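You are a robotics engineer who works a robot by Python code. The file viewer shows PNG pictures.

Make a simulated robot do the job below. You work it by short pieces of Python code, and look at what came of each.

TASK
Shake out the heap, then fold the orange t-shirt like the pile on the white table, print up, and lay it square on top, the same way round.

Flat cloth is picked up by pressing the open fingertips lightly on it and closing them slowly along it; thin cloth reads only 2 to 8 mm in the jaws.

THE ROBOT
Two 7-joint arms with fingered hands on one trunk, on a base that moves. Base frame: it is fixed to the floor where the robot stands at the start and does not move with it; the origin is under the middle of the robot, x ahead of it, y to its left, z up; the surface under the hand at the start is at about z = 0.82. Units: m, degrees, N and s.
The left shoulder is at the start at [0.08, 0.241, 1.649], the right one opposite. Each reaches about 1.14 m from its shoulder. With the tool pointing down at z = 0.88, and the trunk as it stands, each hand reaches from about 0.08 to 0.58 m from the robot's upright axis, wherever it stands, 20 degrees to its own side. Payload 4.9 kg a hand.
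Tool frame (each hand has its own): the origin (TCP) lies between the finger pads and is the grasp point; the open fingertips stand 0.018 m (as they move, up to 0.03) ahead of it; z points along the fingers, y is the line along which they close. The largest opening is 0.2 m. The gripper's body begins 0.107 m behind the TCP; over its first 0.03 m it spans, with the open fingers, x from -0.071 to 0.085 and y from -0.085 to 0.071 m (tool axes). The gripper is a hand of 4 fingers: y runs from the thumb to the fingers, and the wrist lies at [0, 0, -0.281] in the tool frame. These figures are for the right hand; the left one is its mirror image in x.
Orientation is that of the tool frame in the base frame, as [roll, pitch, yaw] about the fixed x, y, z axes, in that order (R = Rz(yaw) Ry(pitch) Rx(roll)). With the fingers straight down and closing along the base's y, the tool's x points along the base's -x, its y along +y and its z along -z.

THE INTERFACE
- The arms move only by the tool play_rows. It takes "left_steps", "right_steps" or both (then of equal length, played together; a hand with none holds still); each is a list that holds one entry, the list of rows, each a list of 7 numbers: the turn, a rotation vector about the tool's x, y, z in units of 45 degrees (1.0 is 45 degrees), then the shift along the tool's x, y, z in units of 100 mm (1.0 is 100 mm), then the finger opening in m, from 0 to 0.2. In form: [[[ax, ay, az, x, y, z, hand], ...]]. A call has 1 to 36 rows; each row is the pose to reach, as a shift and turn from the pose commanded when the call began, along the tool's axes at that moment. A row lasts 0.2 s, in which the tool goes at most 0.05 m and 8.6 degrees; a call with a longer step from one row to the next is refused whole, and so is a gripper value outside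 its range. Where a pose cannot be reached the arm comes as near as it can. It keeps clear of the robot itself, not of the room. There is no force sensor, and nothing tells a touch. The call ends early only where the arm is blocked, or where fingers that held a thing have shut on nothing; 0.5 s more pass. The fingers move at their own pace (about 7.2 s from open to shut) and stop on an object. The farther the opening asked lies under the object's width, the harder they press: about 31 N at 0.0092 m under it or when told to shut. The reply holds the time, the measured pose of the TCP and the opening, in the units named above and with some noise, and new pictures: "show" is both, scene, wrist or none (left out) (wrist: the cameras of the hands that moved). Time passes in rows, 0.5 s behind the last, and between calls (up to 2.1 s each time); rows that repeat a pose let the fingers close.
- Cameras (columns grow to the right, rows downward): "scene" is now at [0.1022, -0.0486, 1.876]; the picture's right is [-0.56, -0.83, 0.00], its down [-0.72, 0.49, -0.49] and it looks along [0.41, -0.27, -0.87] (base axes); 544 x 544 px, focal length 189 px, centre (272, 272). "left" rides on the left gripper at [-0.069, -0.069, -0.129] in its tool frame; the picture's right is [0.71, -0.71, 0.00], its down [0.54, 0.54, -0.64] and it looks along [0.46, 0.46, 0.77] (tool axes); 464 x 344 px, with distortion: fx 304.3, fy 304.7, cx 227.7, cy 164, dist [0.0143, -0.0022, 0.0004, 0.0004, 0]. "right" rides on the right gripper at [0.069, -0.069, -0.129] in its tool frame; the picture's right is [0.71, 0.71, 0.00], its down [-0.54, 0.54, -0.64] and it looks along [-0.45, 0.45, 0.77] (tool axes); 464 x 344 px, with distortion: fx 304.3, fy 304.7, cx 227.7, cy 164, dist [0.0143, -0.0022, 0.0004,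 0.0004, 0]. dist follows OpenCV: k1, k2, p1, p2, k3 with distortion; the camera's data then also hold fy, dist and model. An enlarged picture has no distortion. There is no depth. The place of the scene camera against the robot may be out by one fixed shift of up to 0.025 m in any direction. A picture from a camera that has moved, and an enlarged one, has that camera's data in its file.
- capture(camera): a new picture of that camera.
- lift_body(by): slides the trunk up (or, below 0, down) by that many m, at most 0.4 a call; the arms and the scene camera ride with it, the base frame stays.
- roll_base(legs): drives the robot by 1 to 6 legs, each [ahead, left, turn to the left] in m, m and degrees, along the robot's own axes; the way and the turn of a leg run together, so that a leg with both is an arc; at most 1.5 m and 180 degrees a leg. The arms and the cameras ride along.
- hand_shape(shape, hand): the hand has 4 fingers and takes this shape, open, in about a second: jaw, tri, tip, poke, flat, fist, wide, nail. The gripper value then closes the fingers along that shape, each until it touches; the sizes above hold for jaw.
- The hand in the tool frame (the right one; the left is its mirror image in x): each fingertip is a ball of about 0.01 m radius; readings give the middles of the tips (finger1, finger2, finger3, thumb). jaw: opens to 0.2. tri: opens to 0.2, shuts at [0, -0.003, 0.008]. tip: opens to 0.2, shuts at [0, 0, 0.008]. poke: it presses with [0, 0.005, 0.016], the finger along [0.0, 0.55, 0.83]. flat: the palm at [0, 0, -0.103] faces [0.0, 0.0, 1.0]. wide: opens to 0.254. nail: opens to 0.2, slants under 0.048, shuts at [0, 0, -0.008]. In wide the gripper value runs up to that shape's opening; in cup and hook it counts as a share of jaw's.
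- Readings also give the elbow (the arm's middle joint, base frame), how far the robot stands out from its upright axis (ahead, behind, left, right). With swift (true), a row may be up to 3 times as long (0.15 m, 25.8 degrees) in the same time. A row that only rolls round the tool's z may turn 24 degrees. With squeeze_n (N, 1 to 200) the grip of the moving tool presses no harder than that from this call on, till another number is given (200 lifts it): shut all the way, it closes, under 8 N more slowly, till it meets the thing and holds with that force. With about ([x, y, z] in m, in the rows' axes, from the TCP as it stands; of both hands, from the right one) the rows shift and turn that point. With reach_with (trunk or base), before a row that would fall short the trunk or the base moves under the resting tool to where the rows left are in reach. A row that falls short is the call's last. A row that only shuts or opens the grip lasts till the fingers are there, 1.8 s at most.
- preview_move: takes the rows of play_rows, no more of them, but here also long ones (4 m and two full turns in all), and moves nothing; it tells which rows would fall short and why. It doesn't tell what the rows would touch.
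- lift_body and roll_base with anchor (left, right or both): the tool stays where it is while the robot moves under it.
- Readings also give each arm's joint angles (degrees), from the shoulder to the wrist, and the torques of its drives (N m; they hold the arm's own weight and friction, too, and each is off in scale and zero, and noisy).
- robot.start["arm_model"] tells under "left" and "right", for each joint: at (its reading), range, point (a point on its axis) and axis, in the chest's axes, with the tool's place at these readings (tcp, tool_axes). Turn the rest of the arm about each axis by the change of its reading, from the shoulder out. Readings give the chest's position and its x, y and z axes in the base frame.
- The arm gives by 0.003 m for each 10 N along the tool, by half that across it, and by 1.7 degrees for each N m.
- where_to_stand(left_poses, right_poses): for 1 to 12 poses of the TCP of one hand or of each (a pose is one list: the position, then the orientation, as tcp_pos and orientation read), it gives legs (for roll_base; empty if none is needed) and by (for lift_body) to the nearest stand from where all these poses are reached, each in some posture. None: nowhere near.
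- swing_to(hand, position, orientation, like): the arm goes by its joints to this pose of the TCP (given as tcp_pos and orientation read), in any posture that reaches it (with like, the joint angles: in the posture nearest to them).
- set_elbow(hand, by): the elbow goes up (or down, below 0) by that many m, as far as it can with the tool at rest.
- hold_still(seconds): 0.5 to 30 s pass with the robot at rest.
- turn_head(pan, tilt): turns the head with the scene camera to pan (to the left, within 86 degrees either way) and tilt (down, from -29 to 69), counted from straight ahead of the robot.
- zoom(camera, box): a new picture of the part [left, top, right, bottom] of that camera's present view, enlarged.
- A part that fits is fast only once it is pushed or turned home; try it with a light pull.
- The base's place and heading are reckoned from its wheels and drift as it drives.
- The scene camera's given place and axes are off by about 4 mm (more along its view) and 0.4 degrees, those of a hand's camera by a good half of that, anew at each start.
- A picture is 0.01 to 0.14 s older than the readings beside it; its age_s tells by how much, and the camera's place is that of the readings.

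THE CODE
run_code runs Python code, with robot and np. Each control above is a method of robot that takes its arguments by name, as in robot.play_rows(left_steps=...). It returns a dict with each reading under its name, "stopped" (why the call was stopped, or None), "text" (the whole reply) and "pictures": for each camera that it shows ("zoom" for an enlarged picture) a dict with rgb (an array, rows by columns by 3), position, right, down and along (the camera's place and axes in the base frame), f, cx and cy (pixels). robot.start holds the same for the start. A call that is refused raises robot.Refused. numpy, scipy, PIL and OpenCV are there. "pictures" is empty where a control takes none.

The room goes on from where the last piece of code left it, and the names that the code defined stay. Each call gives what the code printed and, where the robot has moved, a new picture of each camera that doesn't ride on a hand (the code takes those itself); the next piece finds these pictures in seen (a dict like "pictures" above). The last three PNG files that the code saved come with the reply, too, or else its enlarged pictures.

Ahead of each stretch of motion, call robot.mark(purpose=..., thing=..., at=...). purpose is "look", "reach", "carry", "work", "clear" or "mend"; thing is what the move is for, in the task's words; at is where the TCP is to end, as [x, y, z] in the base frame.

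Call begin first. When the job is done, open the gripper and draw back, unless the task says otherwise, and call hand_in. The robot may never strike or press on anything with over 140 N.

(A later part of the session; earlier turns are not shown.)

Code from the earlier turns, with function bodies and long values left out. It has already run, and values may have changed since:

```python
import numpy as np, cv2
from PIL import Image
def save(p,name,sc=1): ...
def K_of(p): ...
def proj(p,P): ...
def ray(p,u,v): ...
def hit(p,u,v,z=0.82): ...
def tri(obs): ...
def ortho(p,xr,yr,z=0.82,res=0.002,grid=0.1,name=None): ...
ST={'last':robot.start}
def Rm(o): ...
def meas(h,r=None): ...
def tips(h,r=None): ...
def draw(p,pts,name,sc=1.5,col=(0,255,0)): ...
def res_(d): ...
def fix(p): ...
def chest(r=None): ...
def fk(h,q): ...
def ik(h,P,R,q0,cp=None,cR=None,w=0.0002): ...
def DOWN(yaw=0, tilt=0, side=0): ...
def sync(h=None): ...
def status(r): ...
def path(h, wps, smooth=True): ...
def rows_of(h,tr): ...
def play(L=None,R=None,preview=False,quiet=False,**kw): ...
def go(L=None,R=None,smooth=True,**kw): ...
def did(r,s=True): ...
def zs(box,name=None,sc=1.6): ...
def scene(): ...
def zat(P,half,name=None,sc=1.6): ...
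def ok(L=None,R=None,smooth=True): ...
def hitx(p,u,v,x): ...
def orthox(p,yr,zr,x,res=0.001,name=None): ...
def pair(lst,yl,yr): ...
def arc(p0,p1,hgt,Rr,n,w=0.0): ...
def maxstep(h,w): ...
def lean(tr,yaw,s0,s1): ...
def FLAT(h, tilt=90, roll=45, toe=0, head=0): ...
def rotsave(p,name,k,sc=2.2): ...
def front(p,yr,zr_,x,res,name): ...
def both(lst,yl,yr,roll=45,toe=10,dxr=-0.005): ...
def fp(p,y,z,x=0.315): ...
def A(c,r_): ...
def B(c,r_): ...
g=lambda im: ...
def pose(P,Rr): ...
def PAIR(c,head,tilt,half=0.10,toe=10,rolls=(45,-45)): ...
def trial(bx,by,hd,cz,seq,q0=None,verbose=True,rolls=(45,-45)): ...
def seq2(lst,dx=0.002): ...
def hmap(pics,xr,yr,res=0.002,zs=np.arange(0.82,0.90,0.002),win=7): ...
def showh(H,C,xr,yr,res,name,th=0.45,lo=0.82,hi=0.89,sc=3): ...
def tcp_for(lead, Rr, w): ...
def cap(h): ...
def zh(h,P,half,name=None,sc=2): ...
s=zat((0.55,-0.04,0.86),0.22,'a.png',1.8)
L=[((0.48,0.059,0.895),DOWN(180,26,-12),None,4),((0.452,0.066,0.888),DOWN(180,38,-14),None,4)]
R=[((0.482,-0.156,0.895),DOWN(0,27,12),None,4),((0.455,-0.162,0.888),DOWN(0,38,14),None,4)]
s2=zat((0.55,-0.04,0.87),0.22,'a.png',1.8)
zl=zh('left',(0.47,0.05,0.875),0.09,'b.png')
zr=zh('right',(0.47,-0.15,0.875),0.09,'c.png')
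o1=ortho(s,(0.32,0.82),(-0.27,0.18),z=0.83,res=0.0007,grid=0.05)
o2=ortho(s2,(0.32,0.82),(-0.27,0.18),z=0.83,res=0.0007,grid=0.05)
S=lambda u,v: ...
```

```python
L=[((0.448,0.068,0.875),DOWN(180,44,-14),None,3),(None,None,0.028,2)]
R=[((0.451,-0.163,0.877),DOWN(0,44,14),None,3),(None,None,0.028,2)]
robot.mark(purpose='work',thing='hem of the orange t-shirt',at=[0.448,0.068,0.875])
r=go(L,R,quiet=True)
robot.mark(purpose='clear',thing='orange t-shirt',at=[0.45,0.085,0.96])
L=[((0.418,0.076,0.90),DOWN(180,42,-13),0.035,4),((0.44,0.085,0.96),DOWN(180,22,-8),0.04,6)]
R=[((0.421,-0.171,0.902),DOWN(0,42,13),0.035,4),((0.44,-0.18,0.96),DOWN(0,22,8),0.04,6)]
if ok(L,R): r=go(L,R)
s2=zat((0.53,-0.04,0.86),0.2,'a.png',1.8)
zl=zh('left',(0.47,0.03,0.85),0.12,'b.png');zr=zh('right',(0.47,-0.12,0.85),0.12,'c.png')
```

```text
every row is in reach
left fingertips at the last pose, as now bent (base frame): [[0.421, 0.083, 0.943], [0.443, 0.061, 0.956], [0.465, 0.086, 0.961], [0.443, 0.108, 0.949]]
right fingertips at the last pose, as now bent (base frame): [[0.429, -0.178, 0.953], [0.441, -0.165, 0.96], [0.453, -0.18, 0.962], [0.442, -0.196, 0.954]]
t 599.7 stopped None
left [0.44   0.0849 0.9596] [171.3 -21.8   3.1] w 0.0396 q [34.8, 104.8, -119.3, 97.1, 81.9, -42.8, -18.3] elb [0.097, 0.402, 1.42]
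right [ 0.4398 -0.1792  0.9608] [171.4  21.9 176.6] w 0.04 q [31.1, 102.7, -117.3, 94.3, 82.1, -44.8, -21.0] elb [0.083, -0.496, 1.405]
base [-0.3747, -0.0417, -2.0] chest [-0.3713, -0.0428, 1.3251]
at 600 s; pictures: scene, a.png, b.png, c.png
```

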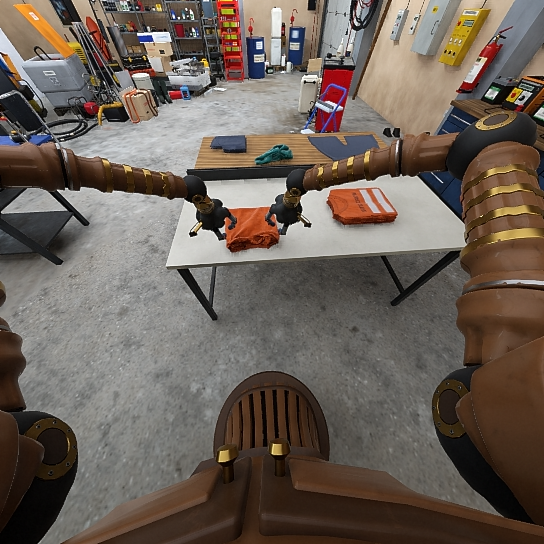

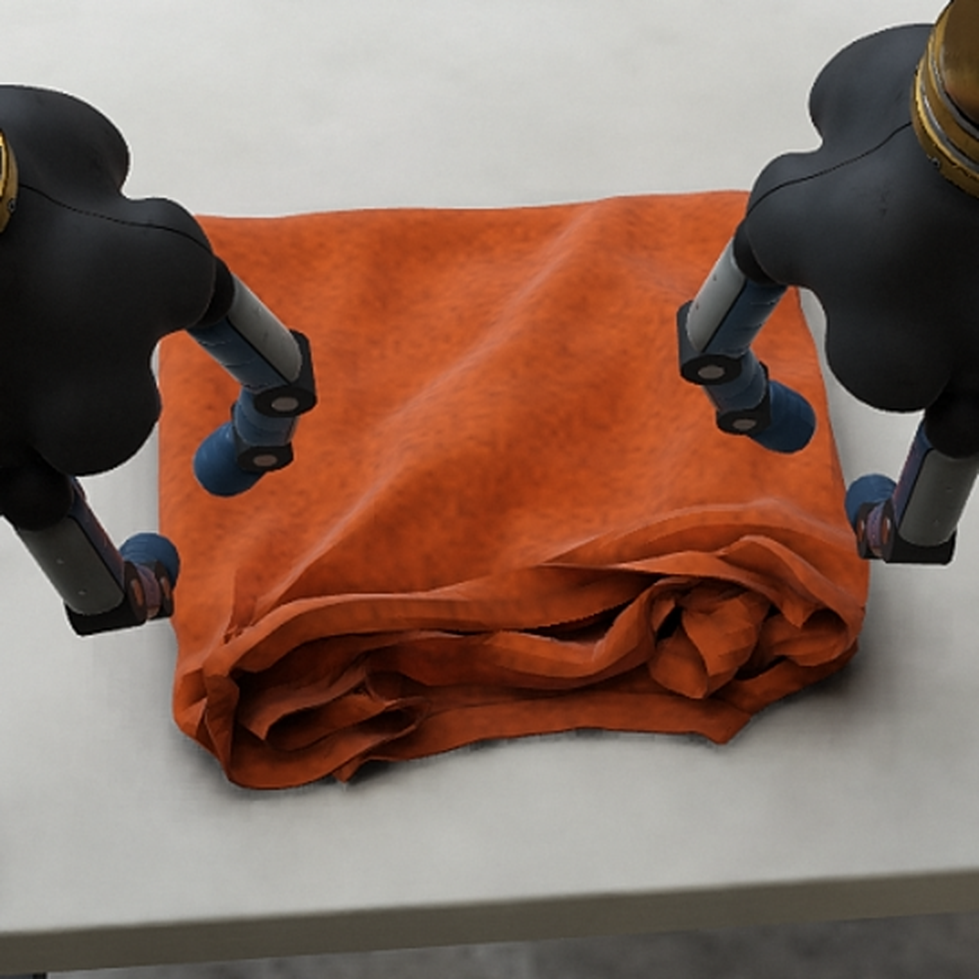

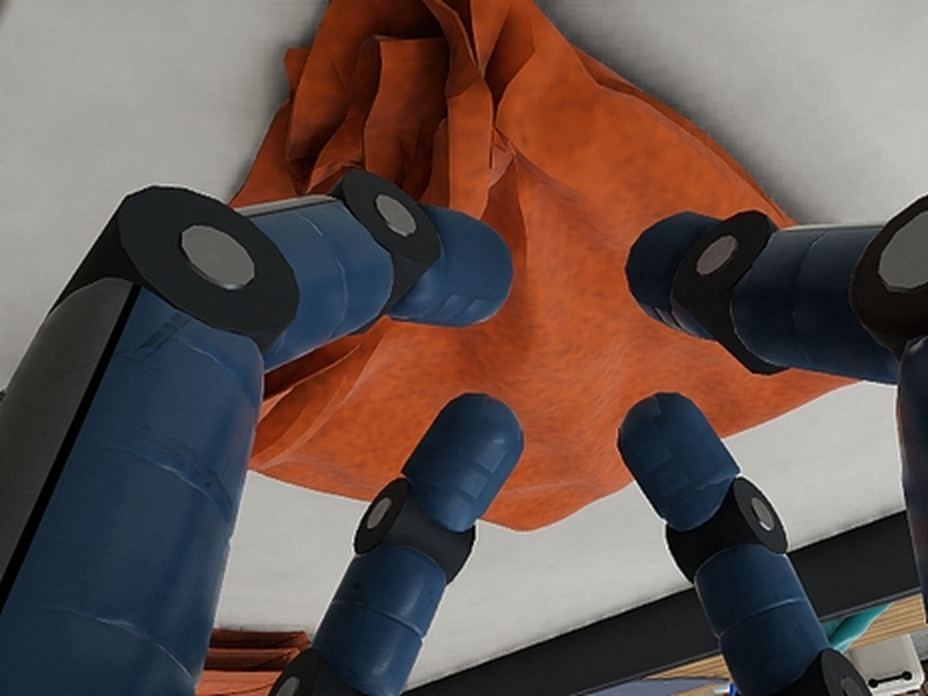

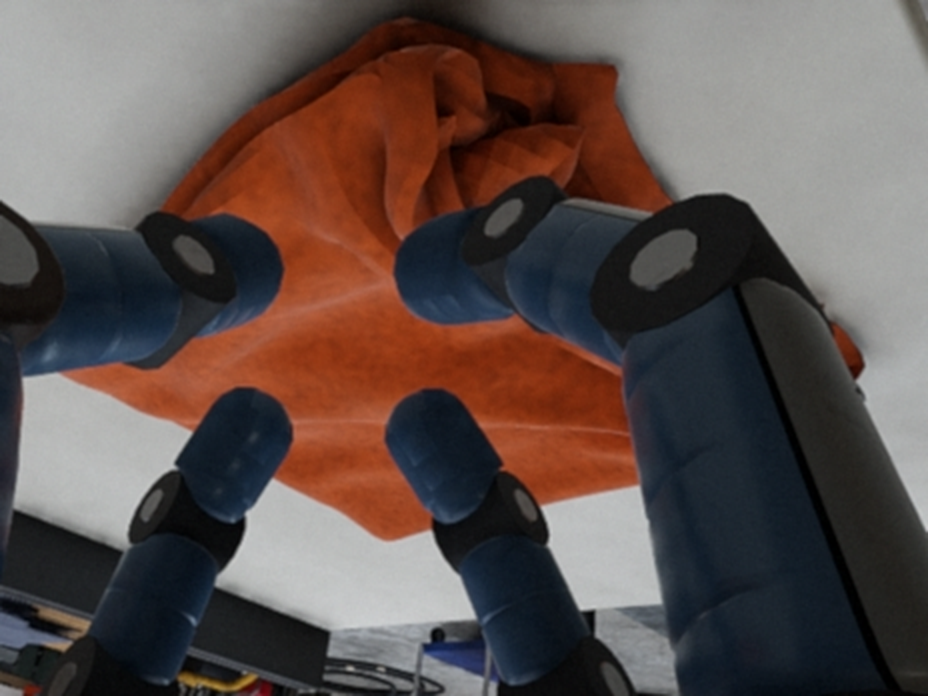

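```python
xr,yr=(0.36,0.60),(-0.22,0.13)
z3=zat((0.46,-0.045,0.86),0.16)
pl=cap('left');pr=cap('right')
ims=[ortho(p,xr,yr,z=0.855,res=0.0005,grid=0.02) for p in (z3,pl,pr)]
Image.fromarray(np.vstack(ims)).save('a.png')
H,C=hmap([z3,pl,pr],xr,yr,res=0.001,win=11);showh(H,C,xr,yr,0.001,'b.png',sc=3)
save(np.hstack([pl['rgb'],pr['rgb']]),'c.png',1.6)
```

```text
at 600 s; pictures: a.png, b.png, c.png
```

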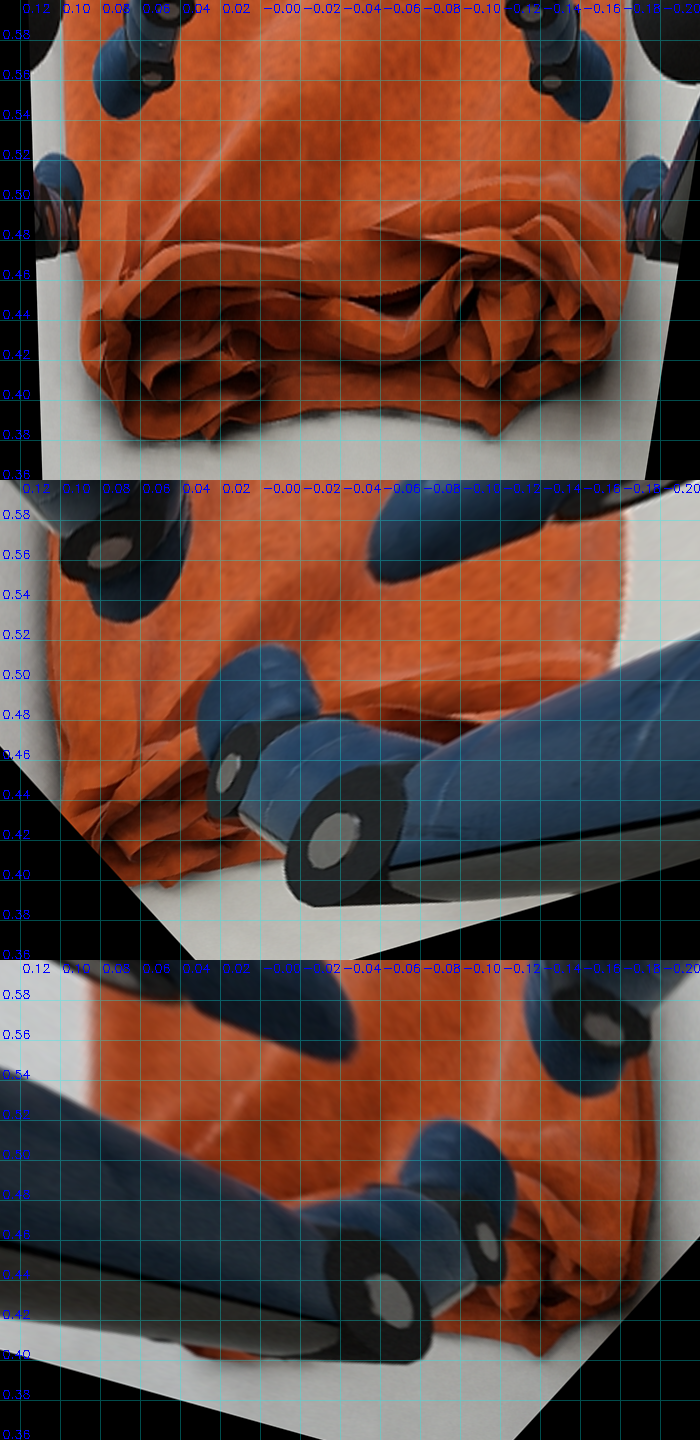

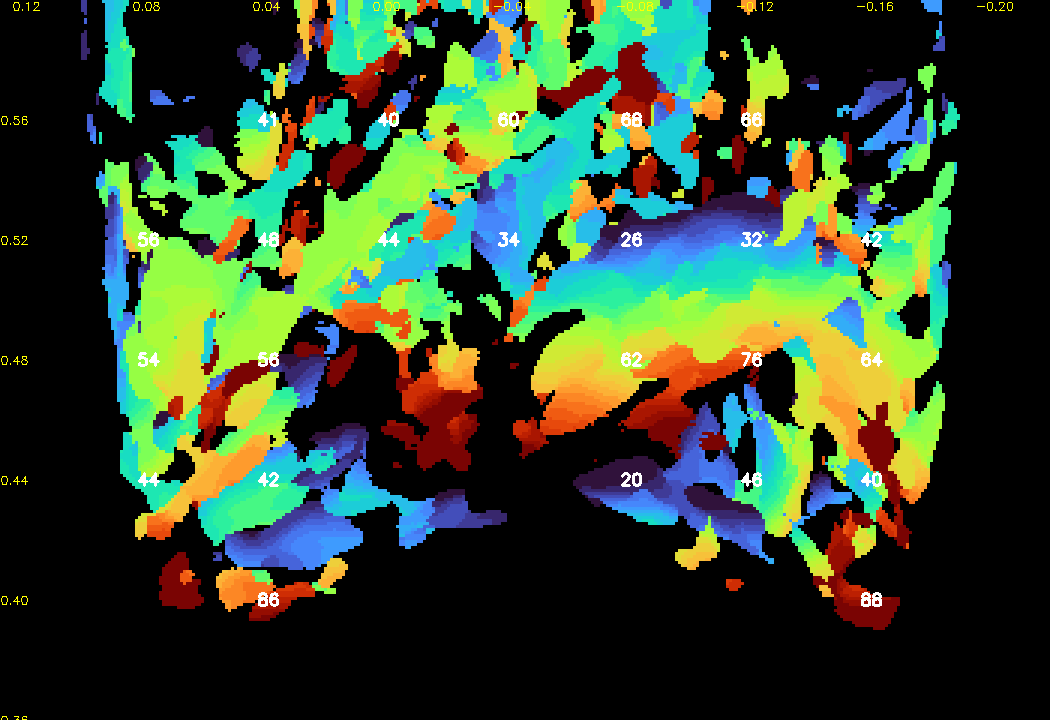

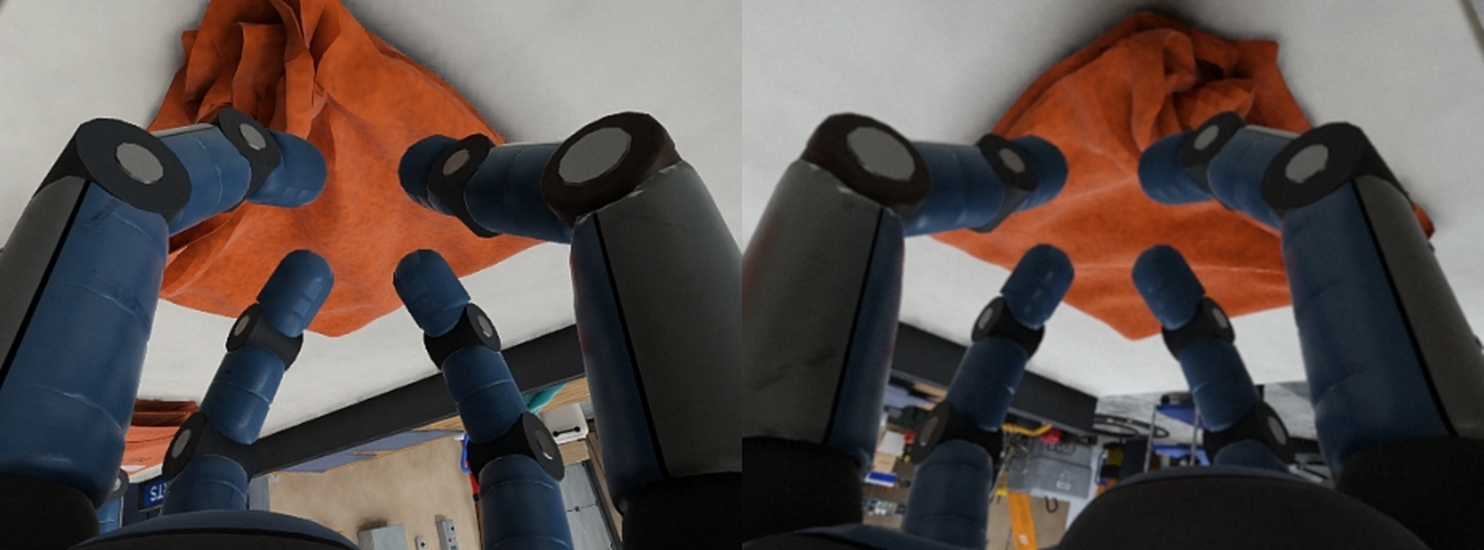

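```python
robot.mark(purpose='reach',thing='orange t-shirt',at=[0.575,0.055,0.851])
L=[((0.545,0.062,0.93),DOWN(145,5,-2),0.04,7),((0.575,0.055,0.885),DOWN(135,0,0),None,3),((0.575,0.055,0.850),None,None,3)]
R=[((0.545,-0.148,0.93),DOWN(-35,5,2),0.04,7),((0.575,-0.139,0.885),DOWN(-45,0,0),None,3),((0.575,-0.139,0.850),None,None,3)]
if ok(L,R): r=go(L,R)
robot.mark(purpose='work',thing='orange t-shirt',at=[0.455,0.055,0.850])
L=[((0.462,0.055,0.850),None,None,10)];R=[((0.456,-0.139,0.850),None,None,10)]
if ok(L,R): r=go(L,R)
s2=zat((0.40,-0.04,0.85),0.22,'a.png',1.8)
pl=cap('left');pr=cap('right');save(np.hstack([pl['rgb'],pr['rgb']]),'c.png',1.6)
```

```text
left hand would fall short: row 9, 10, 11, 12, 13 (row 9: the arm is stretched; short by 0.009 m and 1.0 degrees; no clear posture reaches the last pose from here; it does with the base 0.1 m ahead and 0.0 to the left; it does with the tool turned by [0.0, -30.0, 0.0] degrees about the base axes; with reach_with the robot looks for a place from which the rows are in reach)
right hand would fall short: row 9, 10, 11, 12, 13 (row 9: the arm is stretched; short by 0.022 m and 4.0 degrees; no clear posture reaches the last pose from here; it does with the base 0.1 m ahead and 0.0 to the left and the trunk moved by -0.15; it does with the tool turned by [0.0, -30.0, 0.0] degrees about the base axes; with reach_with the robot looks for a place from which the rows are in reach)
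left fingertips at the last pose, as now bent (base frame): [[0.554, 0.077, 0.842], [0.554, 0.034, 0.842], [0.597, 0.034, 0.842], [0.597, 0.077, 0.842]]
right fingertips at the last pose, as now bent (base frame): [[0.554, -0.117, 0.843], [0.597, -0.117, 0.843], [0.596, -0.159, 0.843], [0.554, -0.16, 0.842]]
every row is in reach
left fingertips at the last pose, as now bent (base frame): [[0.437, 0.053, 0.831], [0.465, 0.025, 0.846], [0.493, 0.056, 0.853], [0.465, 0.084, 0.838]]
right fingertips at the last pose, as now bent (base frame): [[0.432, -0.136, 0.832], [0.459, -0.108, 0.847], [0.486, -0.139, 0.854], [0.459, -0.167, 0.839]]
t 602.2 stopped None
left [0.462  0.0549 0.851 ] [171.3 -21.7   3.2] w 0.0398 q [27.6, 94.6, -124.4, 86.3, 75.4, -39.4, -16.3] elb [0.128, 0.359, 1.338]
right [ 0.4556 -0.1385  0.8509] [171.4  22.  176.5] w 0.0402 q [23.6, 92.4, -121.6, 84.3, 74.3, -41.8, -17.6] elb [0.113, -0.447, 1.322]
base [-0.3747, -0.0417, -2.0] chest [-0.3717, -0.0427, 1.3251]
at 602 s; pictures: scene, a.png, c.png
```

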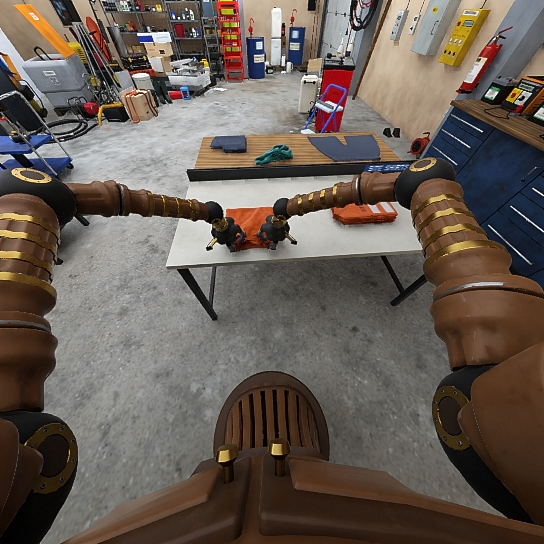

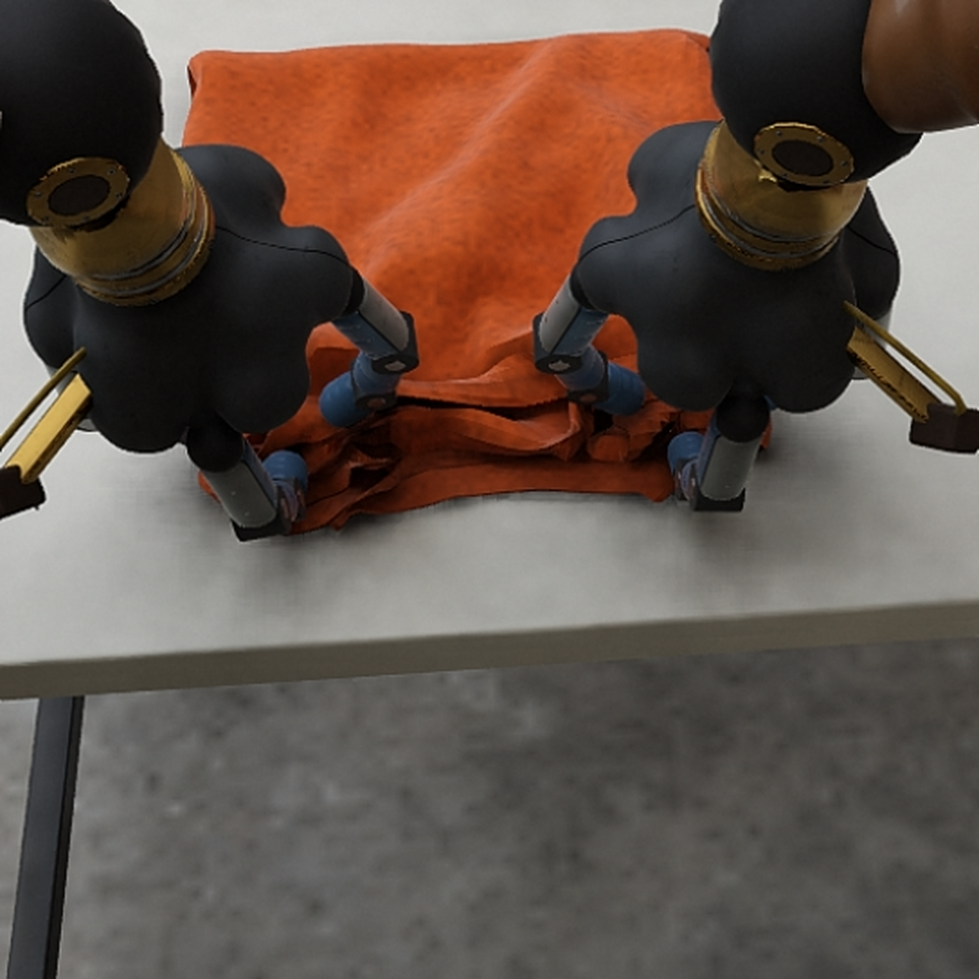

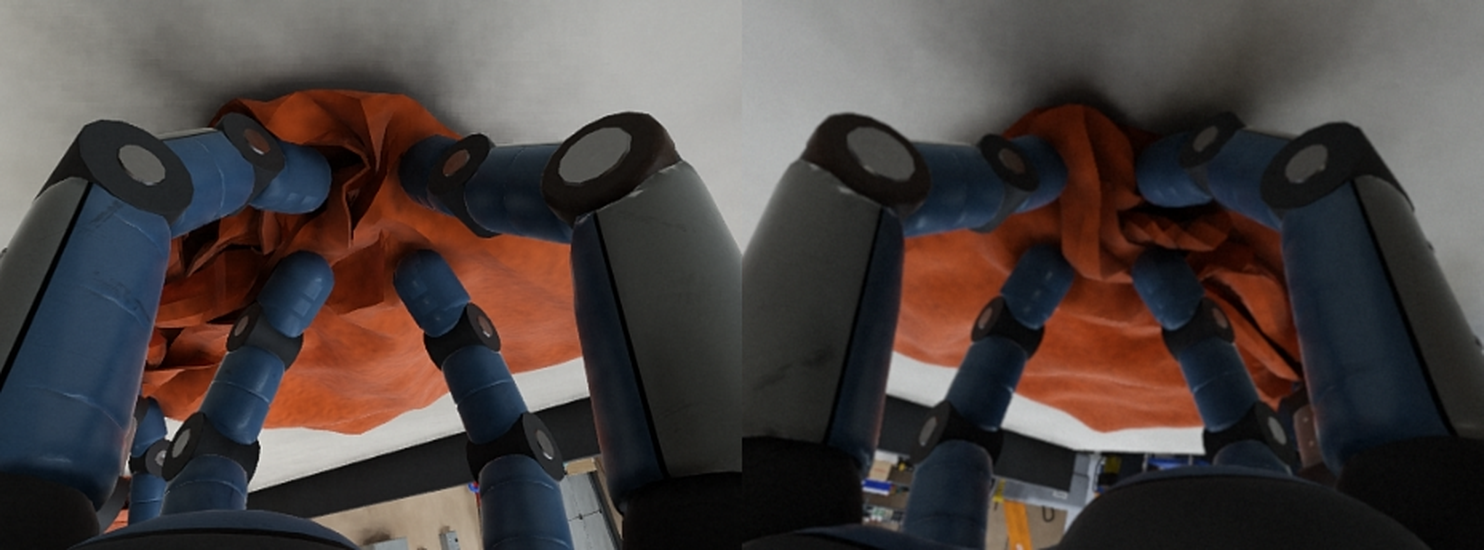

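```python
robot.mark(purpose='mend',thing='orange t-shirt',at=[0.54,0.055,0.851])
L=[((0.455,0.058,0.905),DOWN(172,19,-6),None,4),((0.51,0.058,0.915),DOWN(148,12,-2),None,4),((0.54,0.055,0.885),DOWN(135,9,0),None,3)]
R=[((0.449,-0.142,0.905),DOWN(-8,19,6),None,4),((0.505,-0.142,0.915),DOWN(-32,12,2),None,4),((0.535,-0.139,0.885),DOWN(-45,9,0),None,3)]
good=ok(L+[((0.54,0.055,0.851),None,None,3)],R+[((0.535,-0.139,0.851),None,None,3)])
if good:
    r=go(L,R)
    s2=zat((0.47,-0.04,0.85),0.2,'a.png',1.8)
    pl=cap('left');pr=cap('right');save(np.hstack([pl['rgb'],pr['rgb']]),'c.png',1.6)
```

```text
every row is in reach
left fingertips at the last pose, as now bent (base frame): [[0.522, 0.075, 0.841], [0.521, 0.034, 0.839], [0.562, 0.034, 0.846], [0.562, 0.077, 0.846]]
right fingertips at the last pose, as now bent (base frame): [[0.516, -0.118, 0.84], [0.557, -0.118, 0.847], [0.557, -0.159, 0.847], [0.516, -0.16, 0.84]]
t 605.0 stopped None
left [0.5406 0.0554 0.8849] [-173.8   -6.5  -45.2] w 0.04 q [14.7, 89.8, -116.4, 52.7, 100.4, -61.7, -95.4] elb [0.154, 0.258, 1.304]
right [ 0.5351 -0.1382  0.8845] [173.7   6.4 134.8] w 0.0406 q [8.8, 88.1, -114.3, 48.1, 99.4, -63.3, -7.6] elb [0.139, -0.332, 1.293]
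base [-0.3746, -0.0417, -2.0] chest [-0.3699, -0.0424, 1.3242]
at 605 s; pictures: scene, a.png, c.png
```

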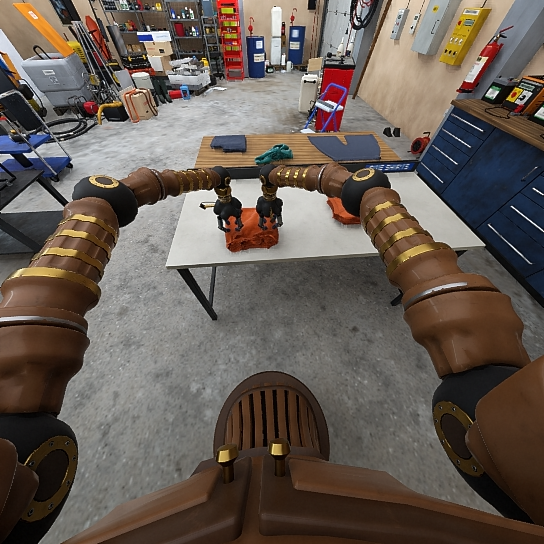

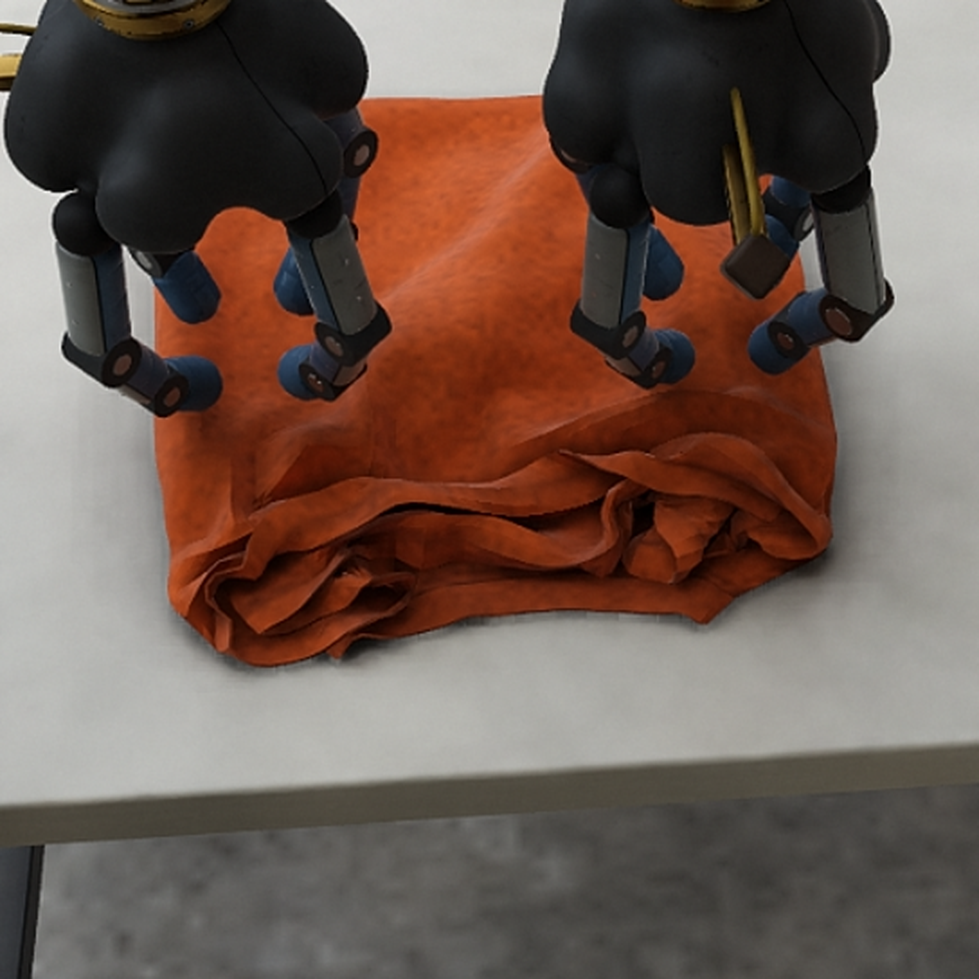

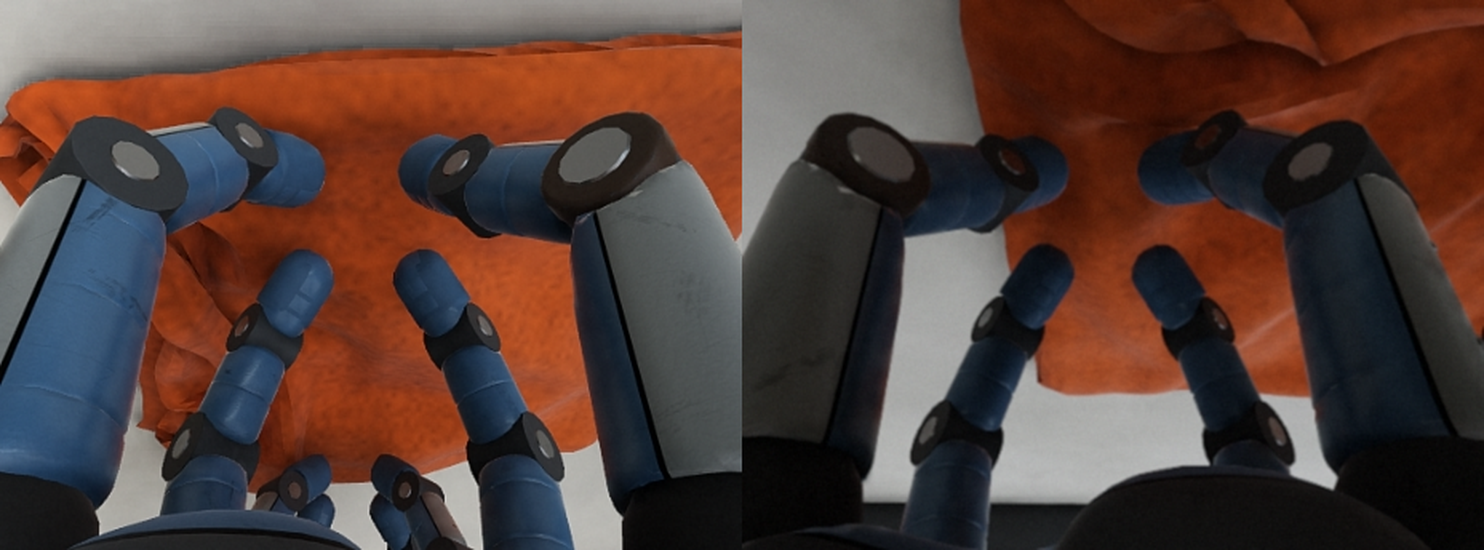

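```python
robot.mark(purpose='work',thing='orange t-shirt',at=[0.422,0.055,0.852])
L=[((0.54,0.055,0.852),None,None,3),((0.535,0.055,0.852),None,None,1),((0.422,0.055,0.852),None,None,9)]
R=[((0.535,-0.139,0.852),None,None,3),((0.53,-0.139,0.852),None,None,1),((0.411,-0.139,0.852),None,None,9)]
if ok(L,R):
    r=go(L,R)
    s2=zat((0.36,-0.04,0.84),0.2,'a.png',1.8)
    pl=cap('left');pr=cap('right');save(np.hstack([pl['rgb'],pr['rgb']]),'c.png',1.6)
```

```text
every row is in reach
left fingertips at the last pose, as now bent (base frame): [[0.403, 0.077, 0.84], [0.403, 0.034, 0.84], [0.444, 0.034, 0.847], [0.444, 0.077, 0.847]]
right fingertips at the last pose, as now bent (base frame): [[0.392, -0.117, 0.841], [0.433, -0.118, 0.848], [0.433, -0.159, 0.848], [0.392, -0.159, 0.841]]
t 608.0 stopped None
left [0.4219 0.055  0.8519] [-173.6   -6.5  -45.1] w 0.0399 q [23.3, 95.5, -123.3, 82.2, 91.8, -53.1, -73.5] elb [0.139, 0.327, 1.344]
right [ 0.4108 -0.1385  0.853 ] [173.4   6.5 134.8] w 0.0412 q [19.3, 93.9, -121.1, 80.9, 90.3, -55.1, 15.9] elb [0.123, -0.415, 1.333]
base [-0.3747, -0.0417, -2.0] chest [-0.3716, -0.0428, 1.3238]
at 608 s; pictures: scene, a.png, c.png
```

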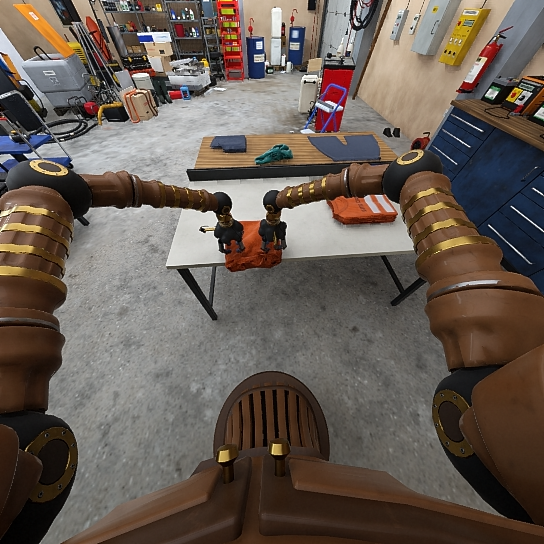

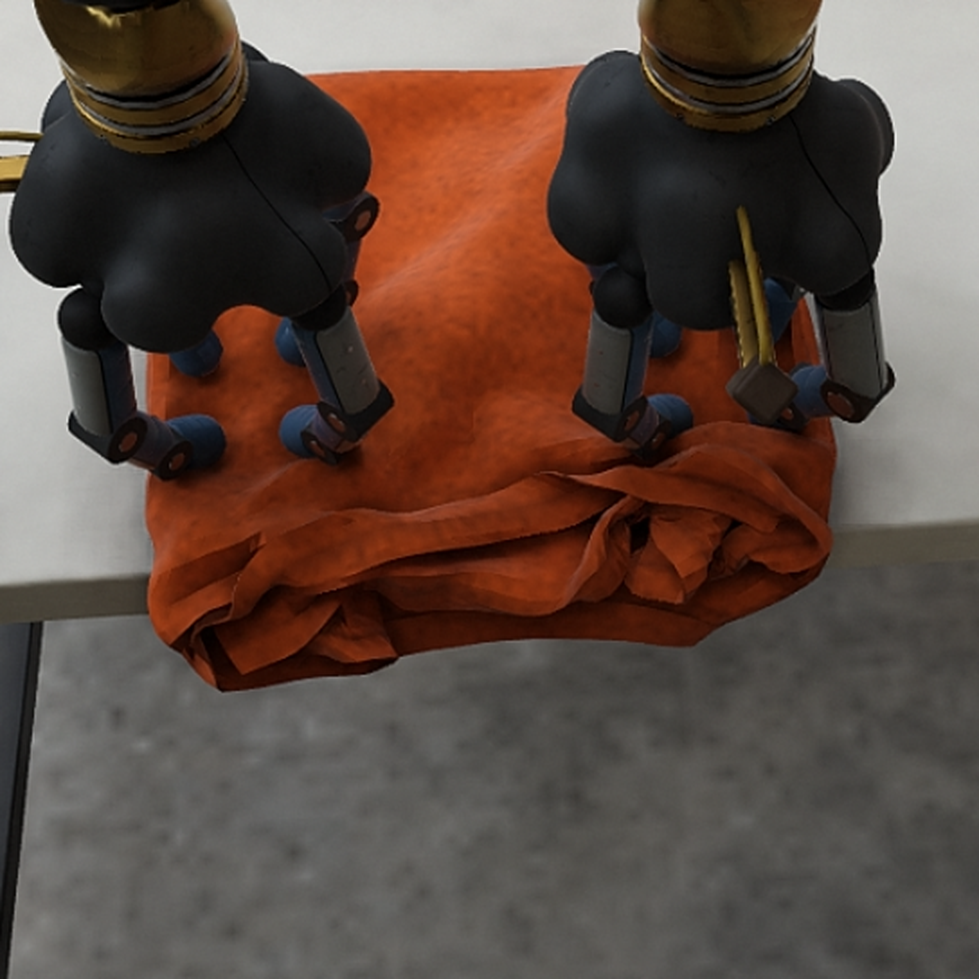

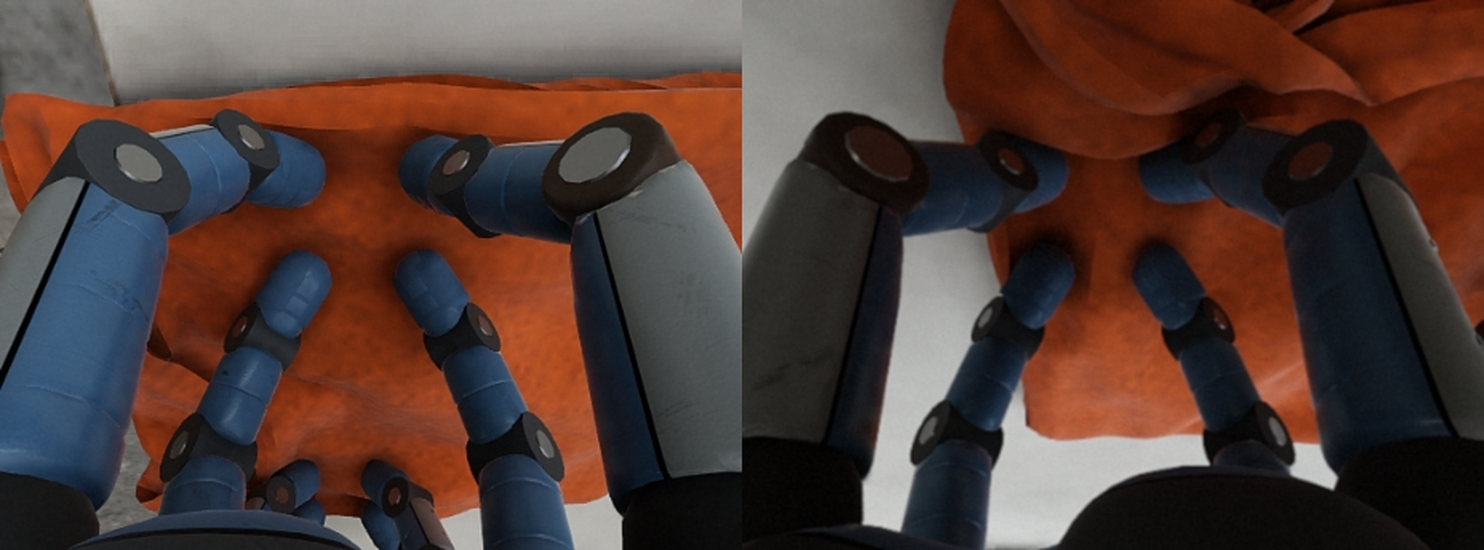

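```python
print('edge L cam',hit(pl,112/1.6,90/1.6,0.821),hit(pl,92/1.6,5/1.6,0.821))
S=lambda u,v:(s2,u/1.8,v/1.8)
print('edge scene',hit(s2,10/1.8,587/1.8,0.821),hit(s2,140/1.8,578/1.8,0.821),hit(s2,845/1.8,528/1.8,0.821),hit(s2,970/1.8,520/1.8,0.821))
for n,(u,v),z in (('Rcollar',(697,645),0.815),('Rshoulder',(826,565),0.825),('Lshoulder',(155,630),0.82),('Lflap',(222,690),0.81),('Rhem',(770,490),0.862),('Lhem',(232,615),0.85)):
    print(n,np.round(hit(s2,u/1.8,v/1.8,z),3))
z3=zat((0.32,0.04,0.83),0.09,'a.png',1.5);z4=zat((0.32,-0.13,0.83),0.09,'b.png',1.5)
```

```text
edge L cam [0.34899937 0.09670821 0.821     ] [0.35117784 0.12010999 0.821     ]
edge scene [0.34848569 0.15505057 0.821     ] [0.34684355 0.10291911 0.821     ] [ 0.3383936  -0.18519226  0.821     ] [ 0.336414 -0.23717   0.821   ]
Rcollar [ 0.291 -0.118  0.815]
Rshoulder [ 0.317 -0.174  0.825]
Lshoulder [0.32  0.097 0.82 ]
Lflap [0.295 0.072 0.81 ]
Rhem [ 0.329 -0.152  0.862]
Lhem [0.301 0.061 0.85 ]
at 609 s; pictures: a.png, b.png
```

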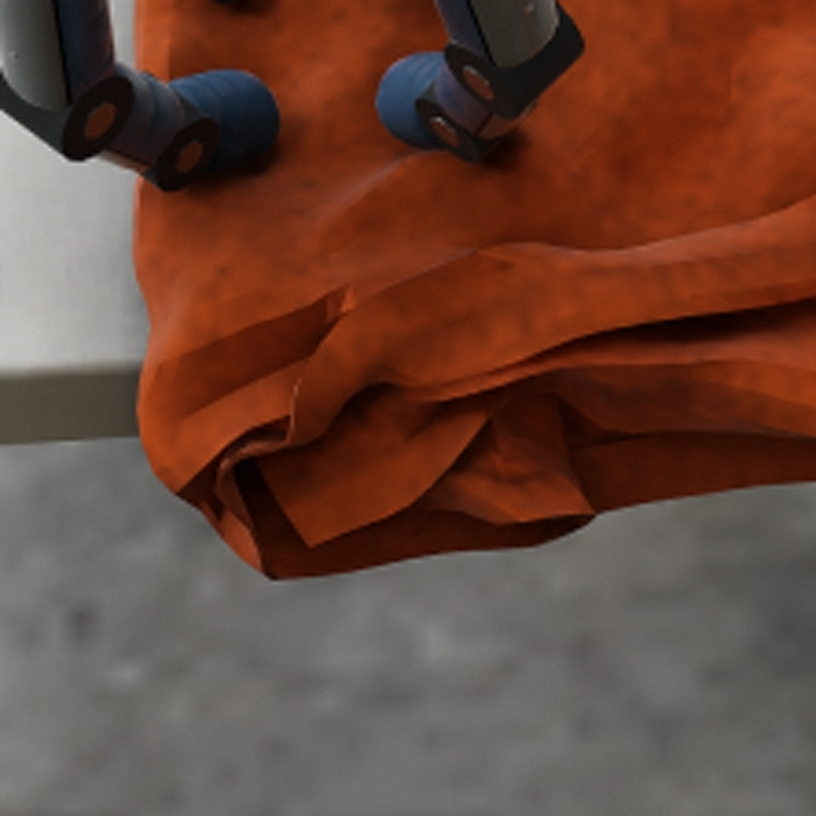

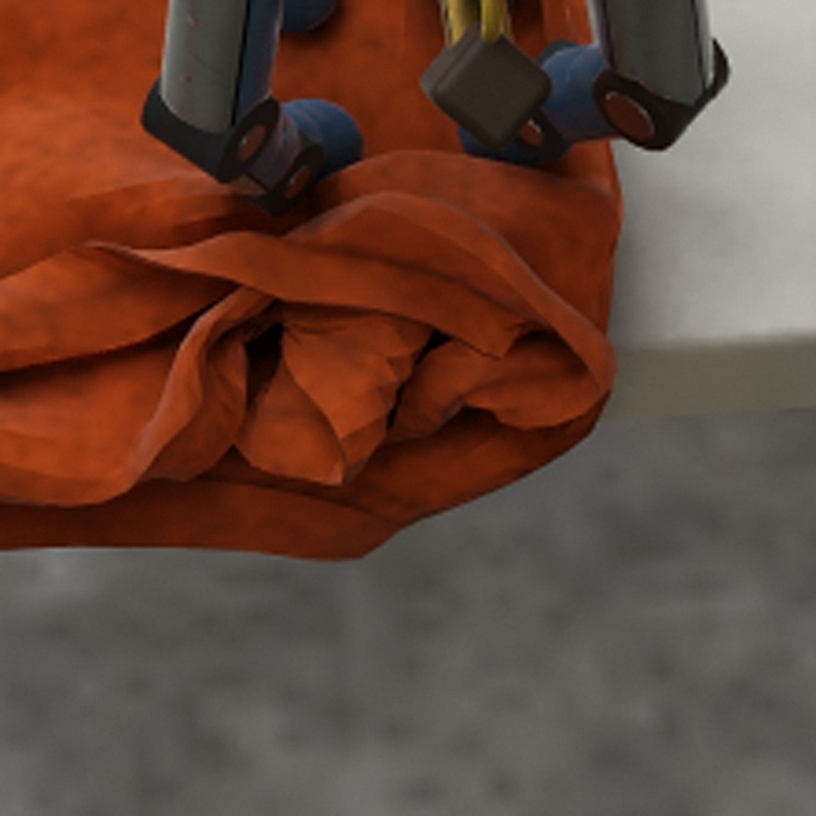

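```python
GL=FLAT('left',86,45,10,-2);GR=FLAT('right',86,-45,10,-2)
L1=[((0.412,0.055,0.852),None,None,2)];R1=[((0.395,-0.139,0.852),None,None,2)]
L2=[((0.408,0.057,0.90),DOWN(135,14,0),0.045,3),((0.33,0.066,0.935),FLAT('left',50,45,6,-1),0.085,6),((0.25,0.07,0.885),FLAT('left',76,45,10,-2),None,5),((0.245,0.07,0.832),GL,None,4)]
R2=[((0.391,-0.141,0.90),DOWN(-45,14,0),0.045,3),((0.32,-0.15,0.935),FLAT('right',50,-45,6,-1),0.085,6),((0.243,-0.152,0.885),FLAT('right',76,-45,10,-2),None,5),((0.238,-0.152,0.832),GR,None,4)]
if ok(L1+L2,R1+R2):
    r=go(L1,R1,quiet=True)
    robot.mark(purpose='reach',thing='collar end of the orange t-shirt',at=[0.33,0.058,0.835])
    r=go(L2,R2)
    s2=zat((0.36,-0.04,0.84),0.22,'a.png',1.8)
    pl=cap('left');pr=cap('right');save(pl,'b.png',2);save(pr,'c.png',2)
```

```text
every row is in reach
left fingertips at the last pose, as now bent (base frame): [[0.256, 0.09, 0.81], [0.247, 0.048, 0.81], [0.25, 0.048, 0.852], [0.259, 0.089, 0.852]]
right fingertips at the last pose, as now bent (base frame): [[0.243, -0.129, 0.81], [0.245, -0.129, 0.853], [0.251, -0.17, 0.852], [0.248, -0.171, 0.81]]
t 614.8 stopped None
left [0.2453 0.0702 0.8316] [-95.6 -45.1 -98. ] w 0.0848 q [50.6, 62.9, -146.9, 113.3, -55.5, -82.8, -14.7] elb [-0.021, 0.468, 1.09]
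right [ 0.2386 -0.1508  0.8318] [ 95.6  44.8 101.9] w 0.084 q [39.5, 63.7, -145.7, 112.1, -49.0, -90.7, 76.4] elb [-0.002, -0.524, 1.096]
base [-0.3747, -0.0417, -2.0] chest [-0.3736, -0.0426, 1.3246]
at 615 s; pictures: scene, a.png, b.png, c.png
```

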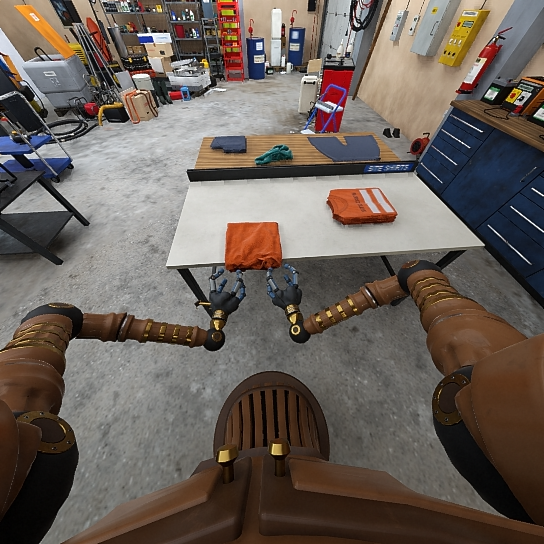

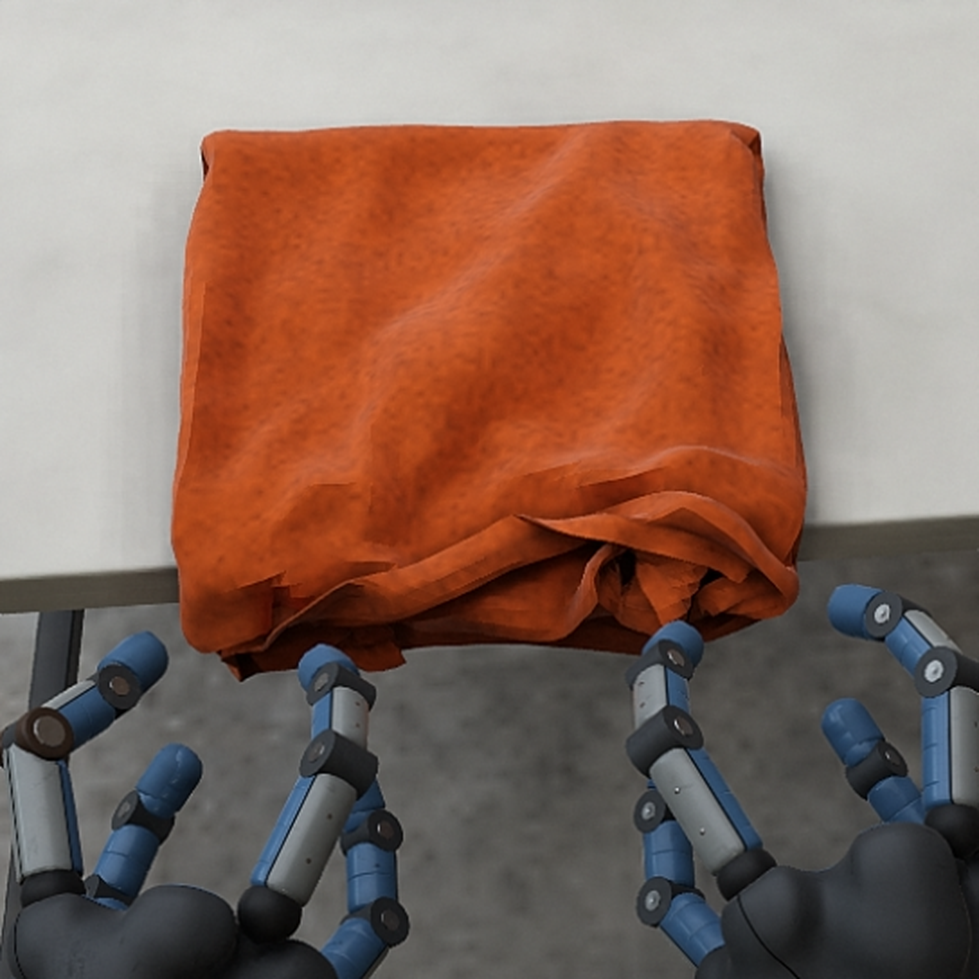

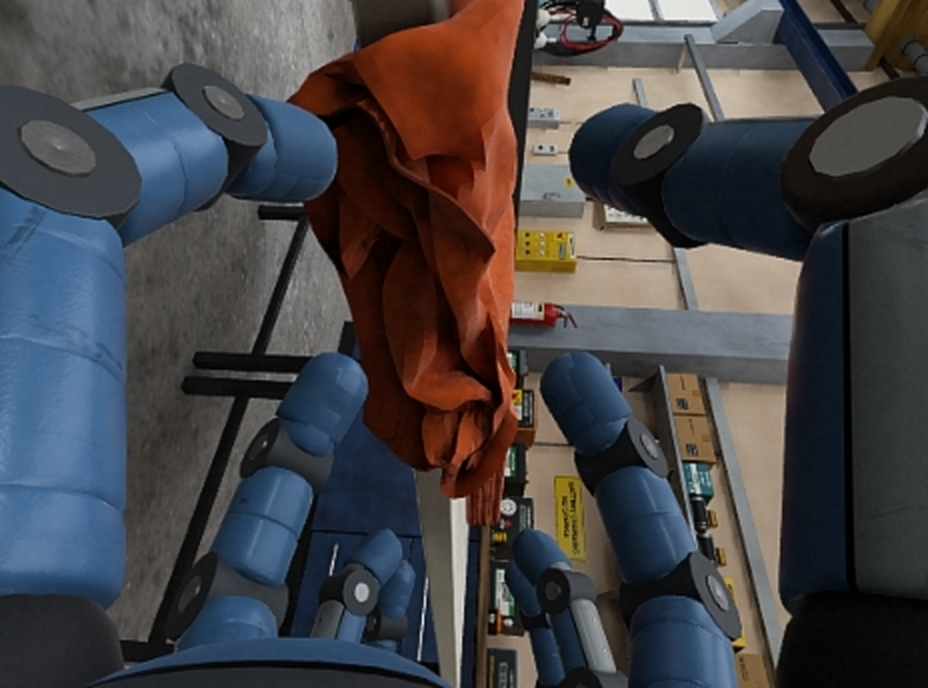

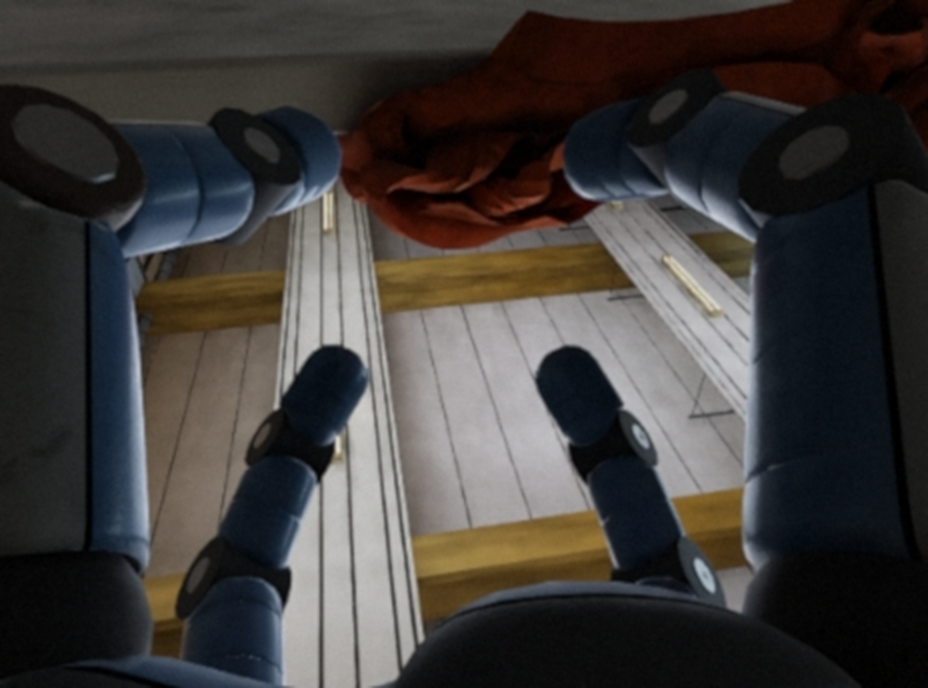

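```python
S=lambda u,v:(s2,u/1.8,v/1.8);Lc=lambda u,v:(pl,u/2,v/2);Rc=lambda u,v:(pr,u/2,v/2)
def T_(n,o):
    X,e=tri(o);print(n,np.round(X,4),np.round(e,4))
T_('L flap corner',[S(240,680),Lc(290,100)])
T_('L flap inner',[S(405,662),Lc(345,275)])
T_('R collar tip',[Rc(528,12),Lc(365,425)])
T_('R shoulder',[S(797,595),Rc(342,140)])
T_('R shoulder b',[S(797,595),Lc(447,495)])
T_('R hem top',[S(680,492),Lc(517,420)])
T_('R hem top b',[S(690,510),Rc(450,246)])
T_('L hem pt',[S(268,643),Lc(410,160)])
for h in ('left','right'): print(h,np.round(tips(h),3))
zl=zh('left',(0.31,0.05,0.82),0.07,'a.png');zr=zh('right',(0.31,-0.13,0.82),0.07)
save(np.clip((zr['rgb']/255.)**0.55*255,0,255).astype('uint8'),'b.png',2)
z3=zat((0.32,-0.04,0.83),0.16,'c.png',1.8)
```

```text
L flap corner [0.3183 0.0818 0.7725] [0.0002 0.0002]
L flap inner [0.3129 0.0051 0.7803] [0.0006 0.0006]
R collar tip [ 0.3086 -0.118   0.7742] [0.0008 0.0008]
R shoulder [ 0.3073 -0.1763  0.8111] [0.0026 0.0026]
R shoulder b [ 0.2953 -0.1725  0.8226] [0.003 0.003]
R hem top [ 0.3253 -0.125   0.8636] [0.0038 0.0038]
R hem top b [ 0.3224 -0.134   0.8611] [0.0071 0.0071]
L hem pt [0.3107 0.0638 0.811 ] [0.0017 0.0017]
left [[0.259 0.105 0.794]
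 [0.243 0.033 0.795]
 [0.248 0.032 0.868]
 [0.263 0.104 0.868]]
right [[ 0.239 -0.113  0.795]
 [ 0.244 -0.113  0.867]
 [ 0.253 -0.186  0.868]
 [ 0.249 -0.186  0.794]]
at 615 s; pictures: a.png, b.png, c.png
```

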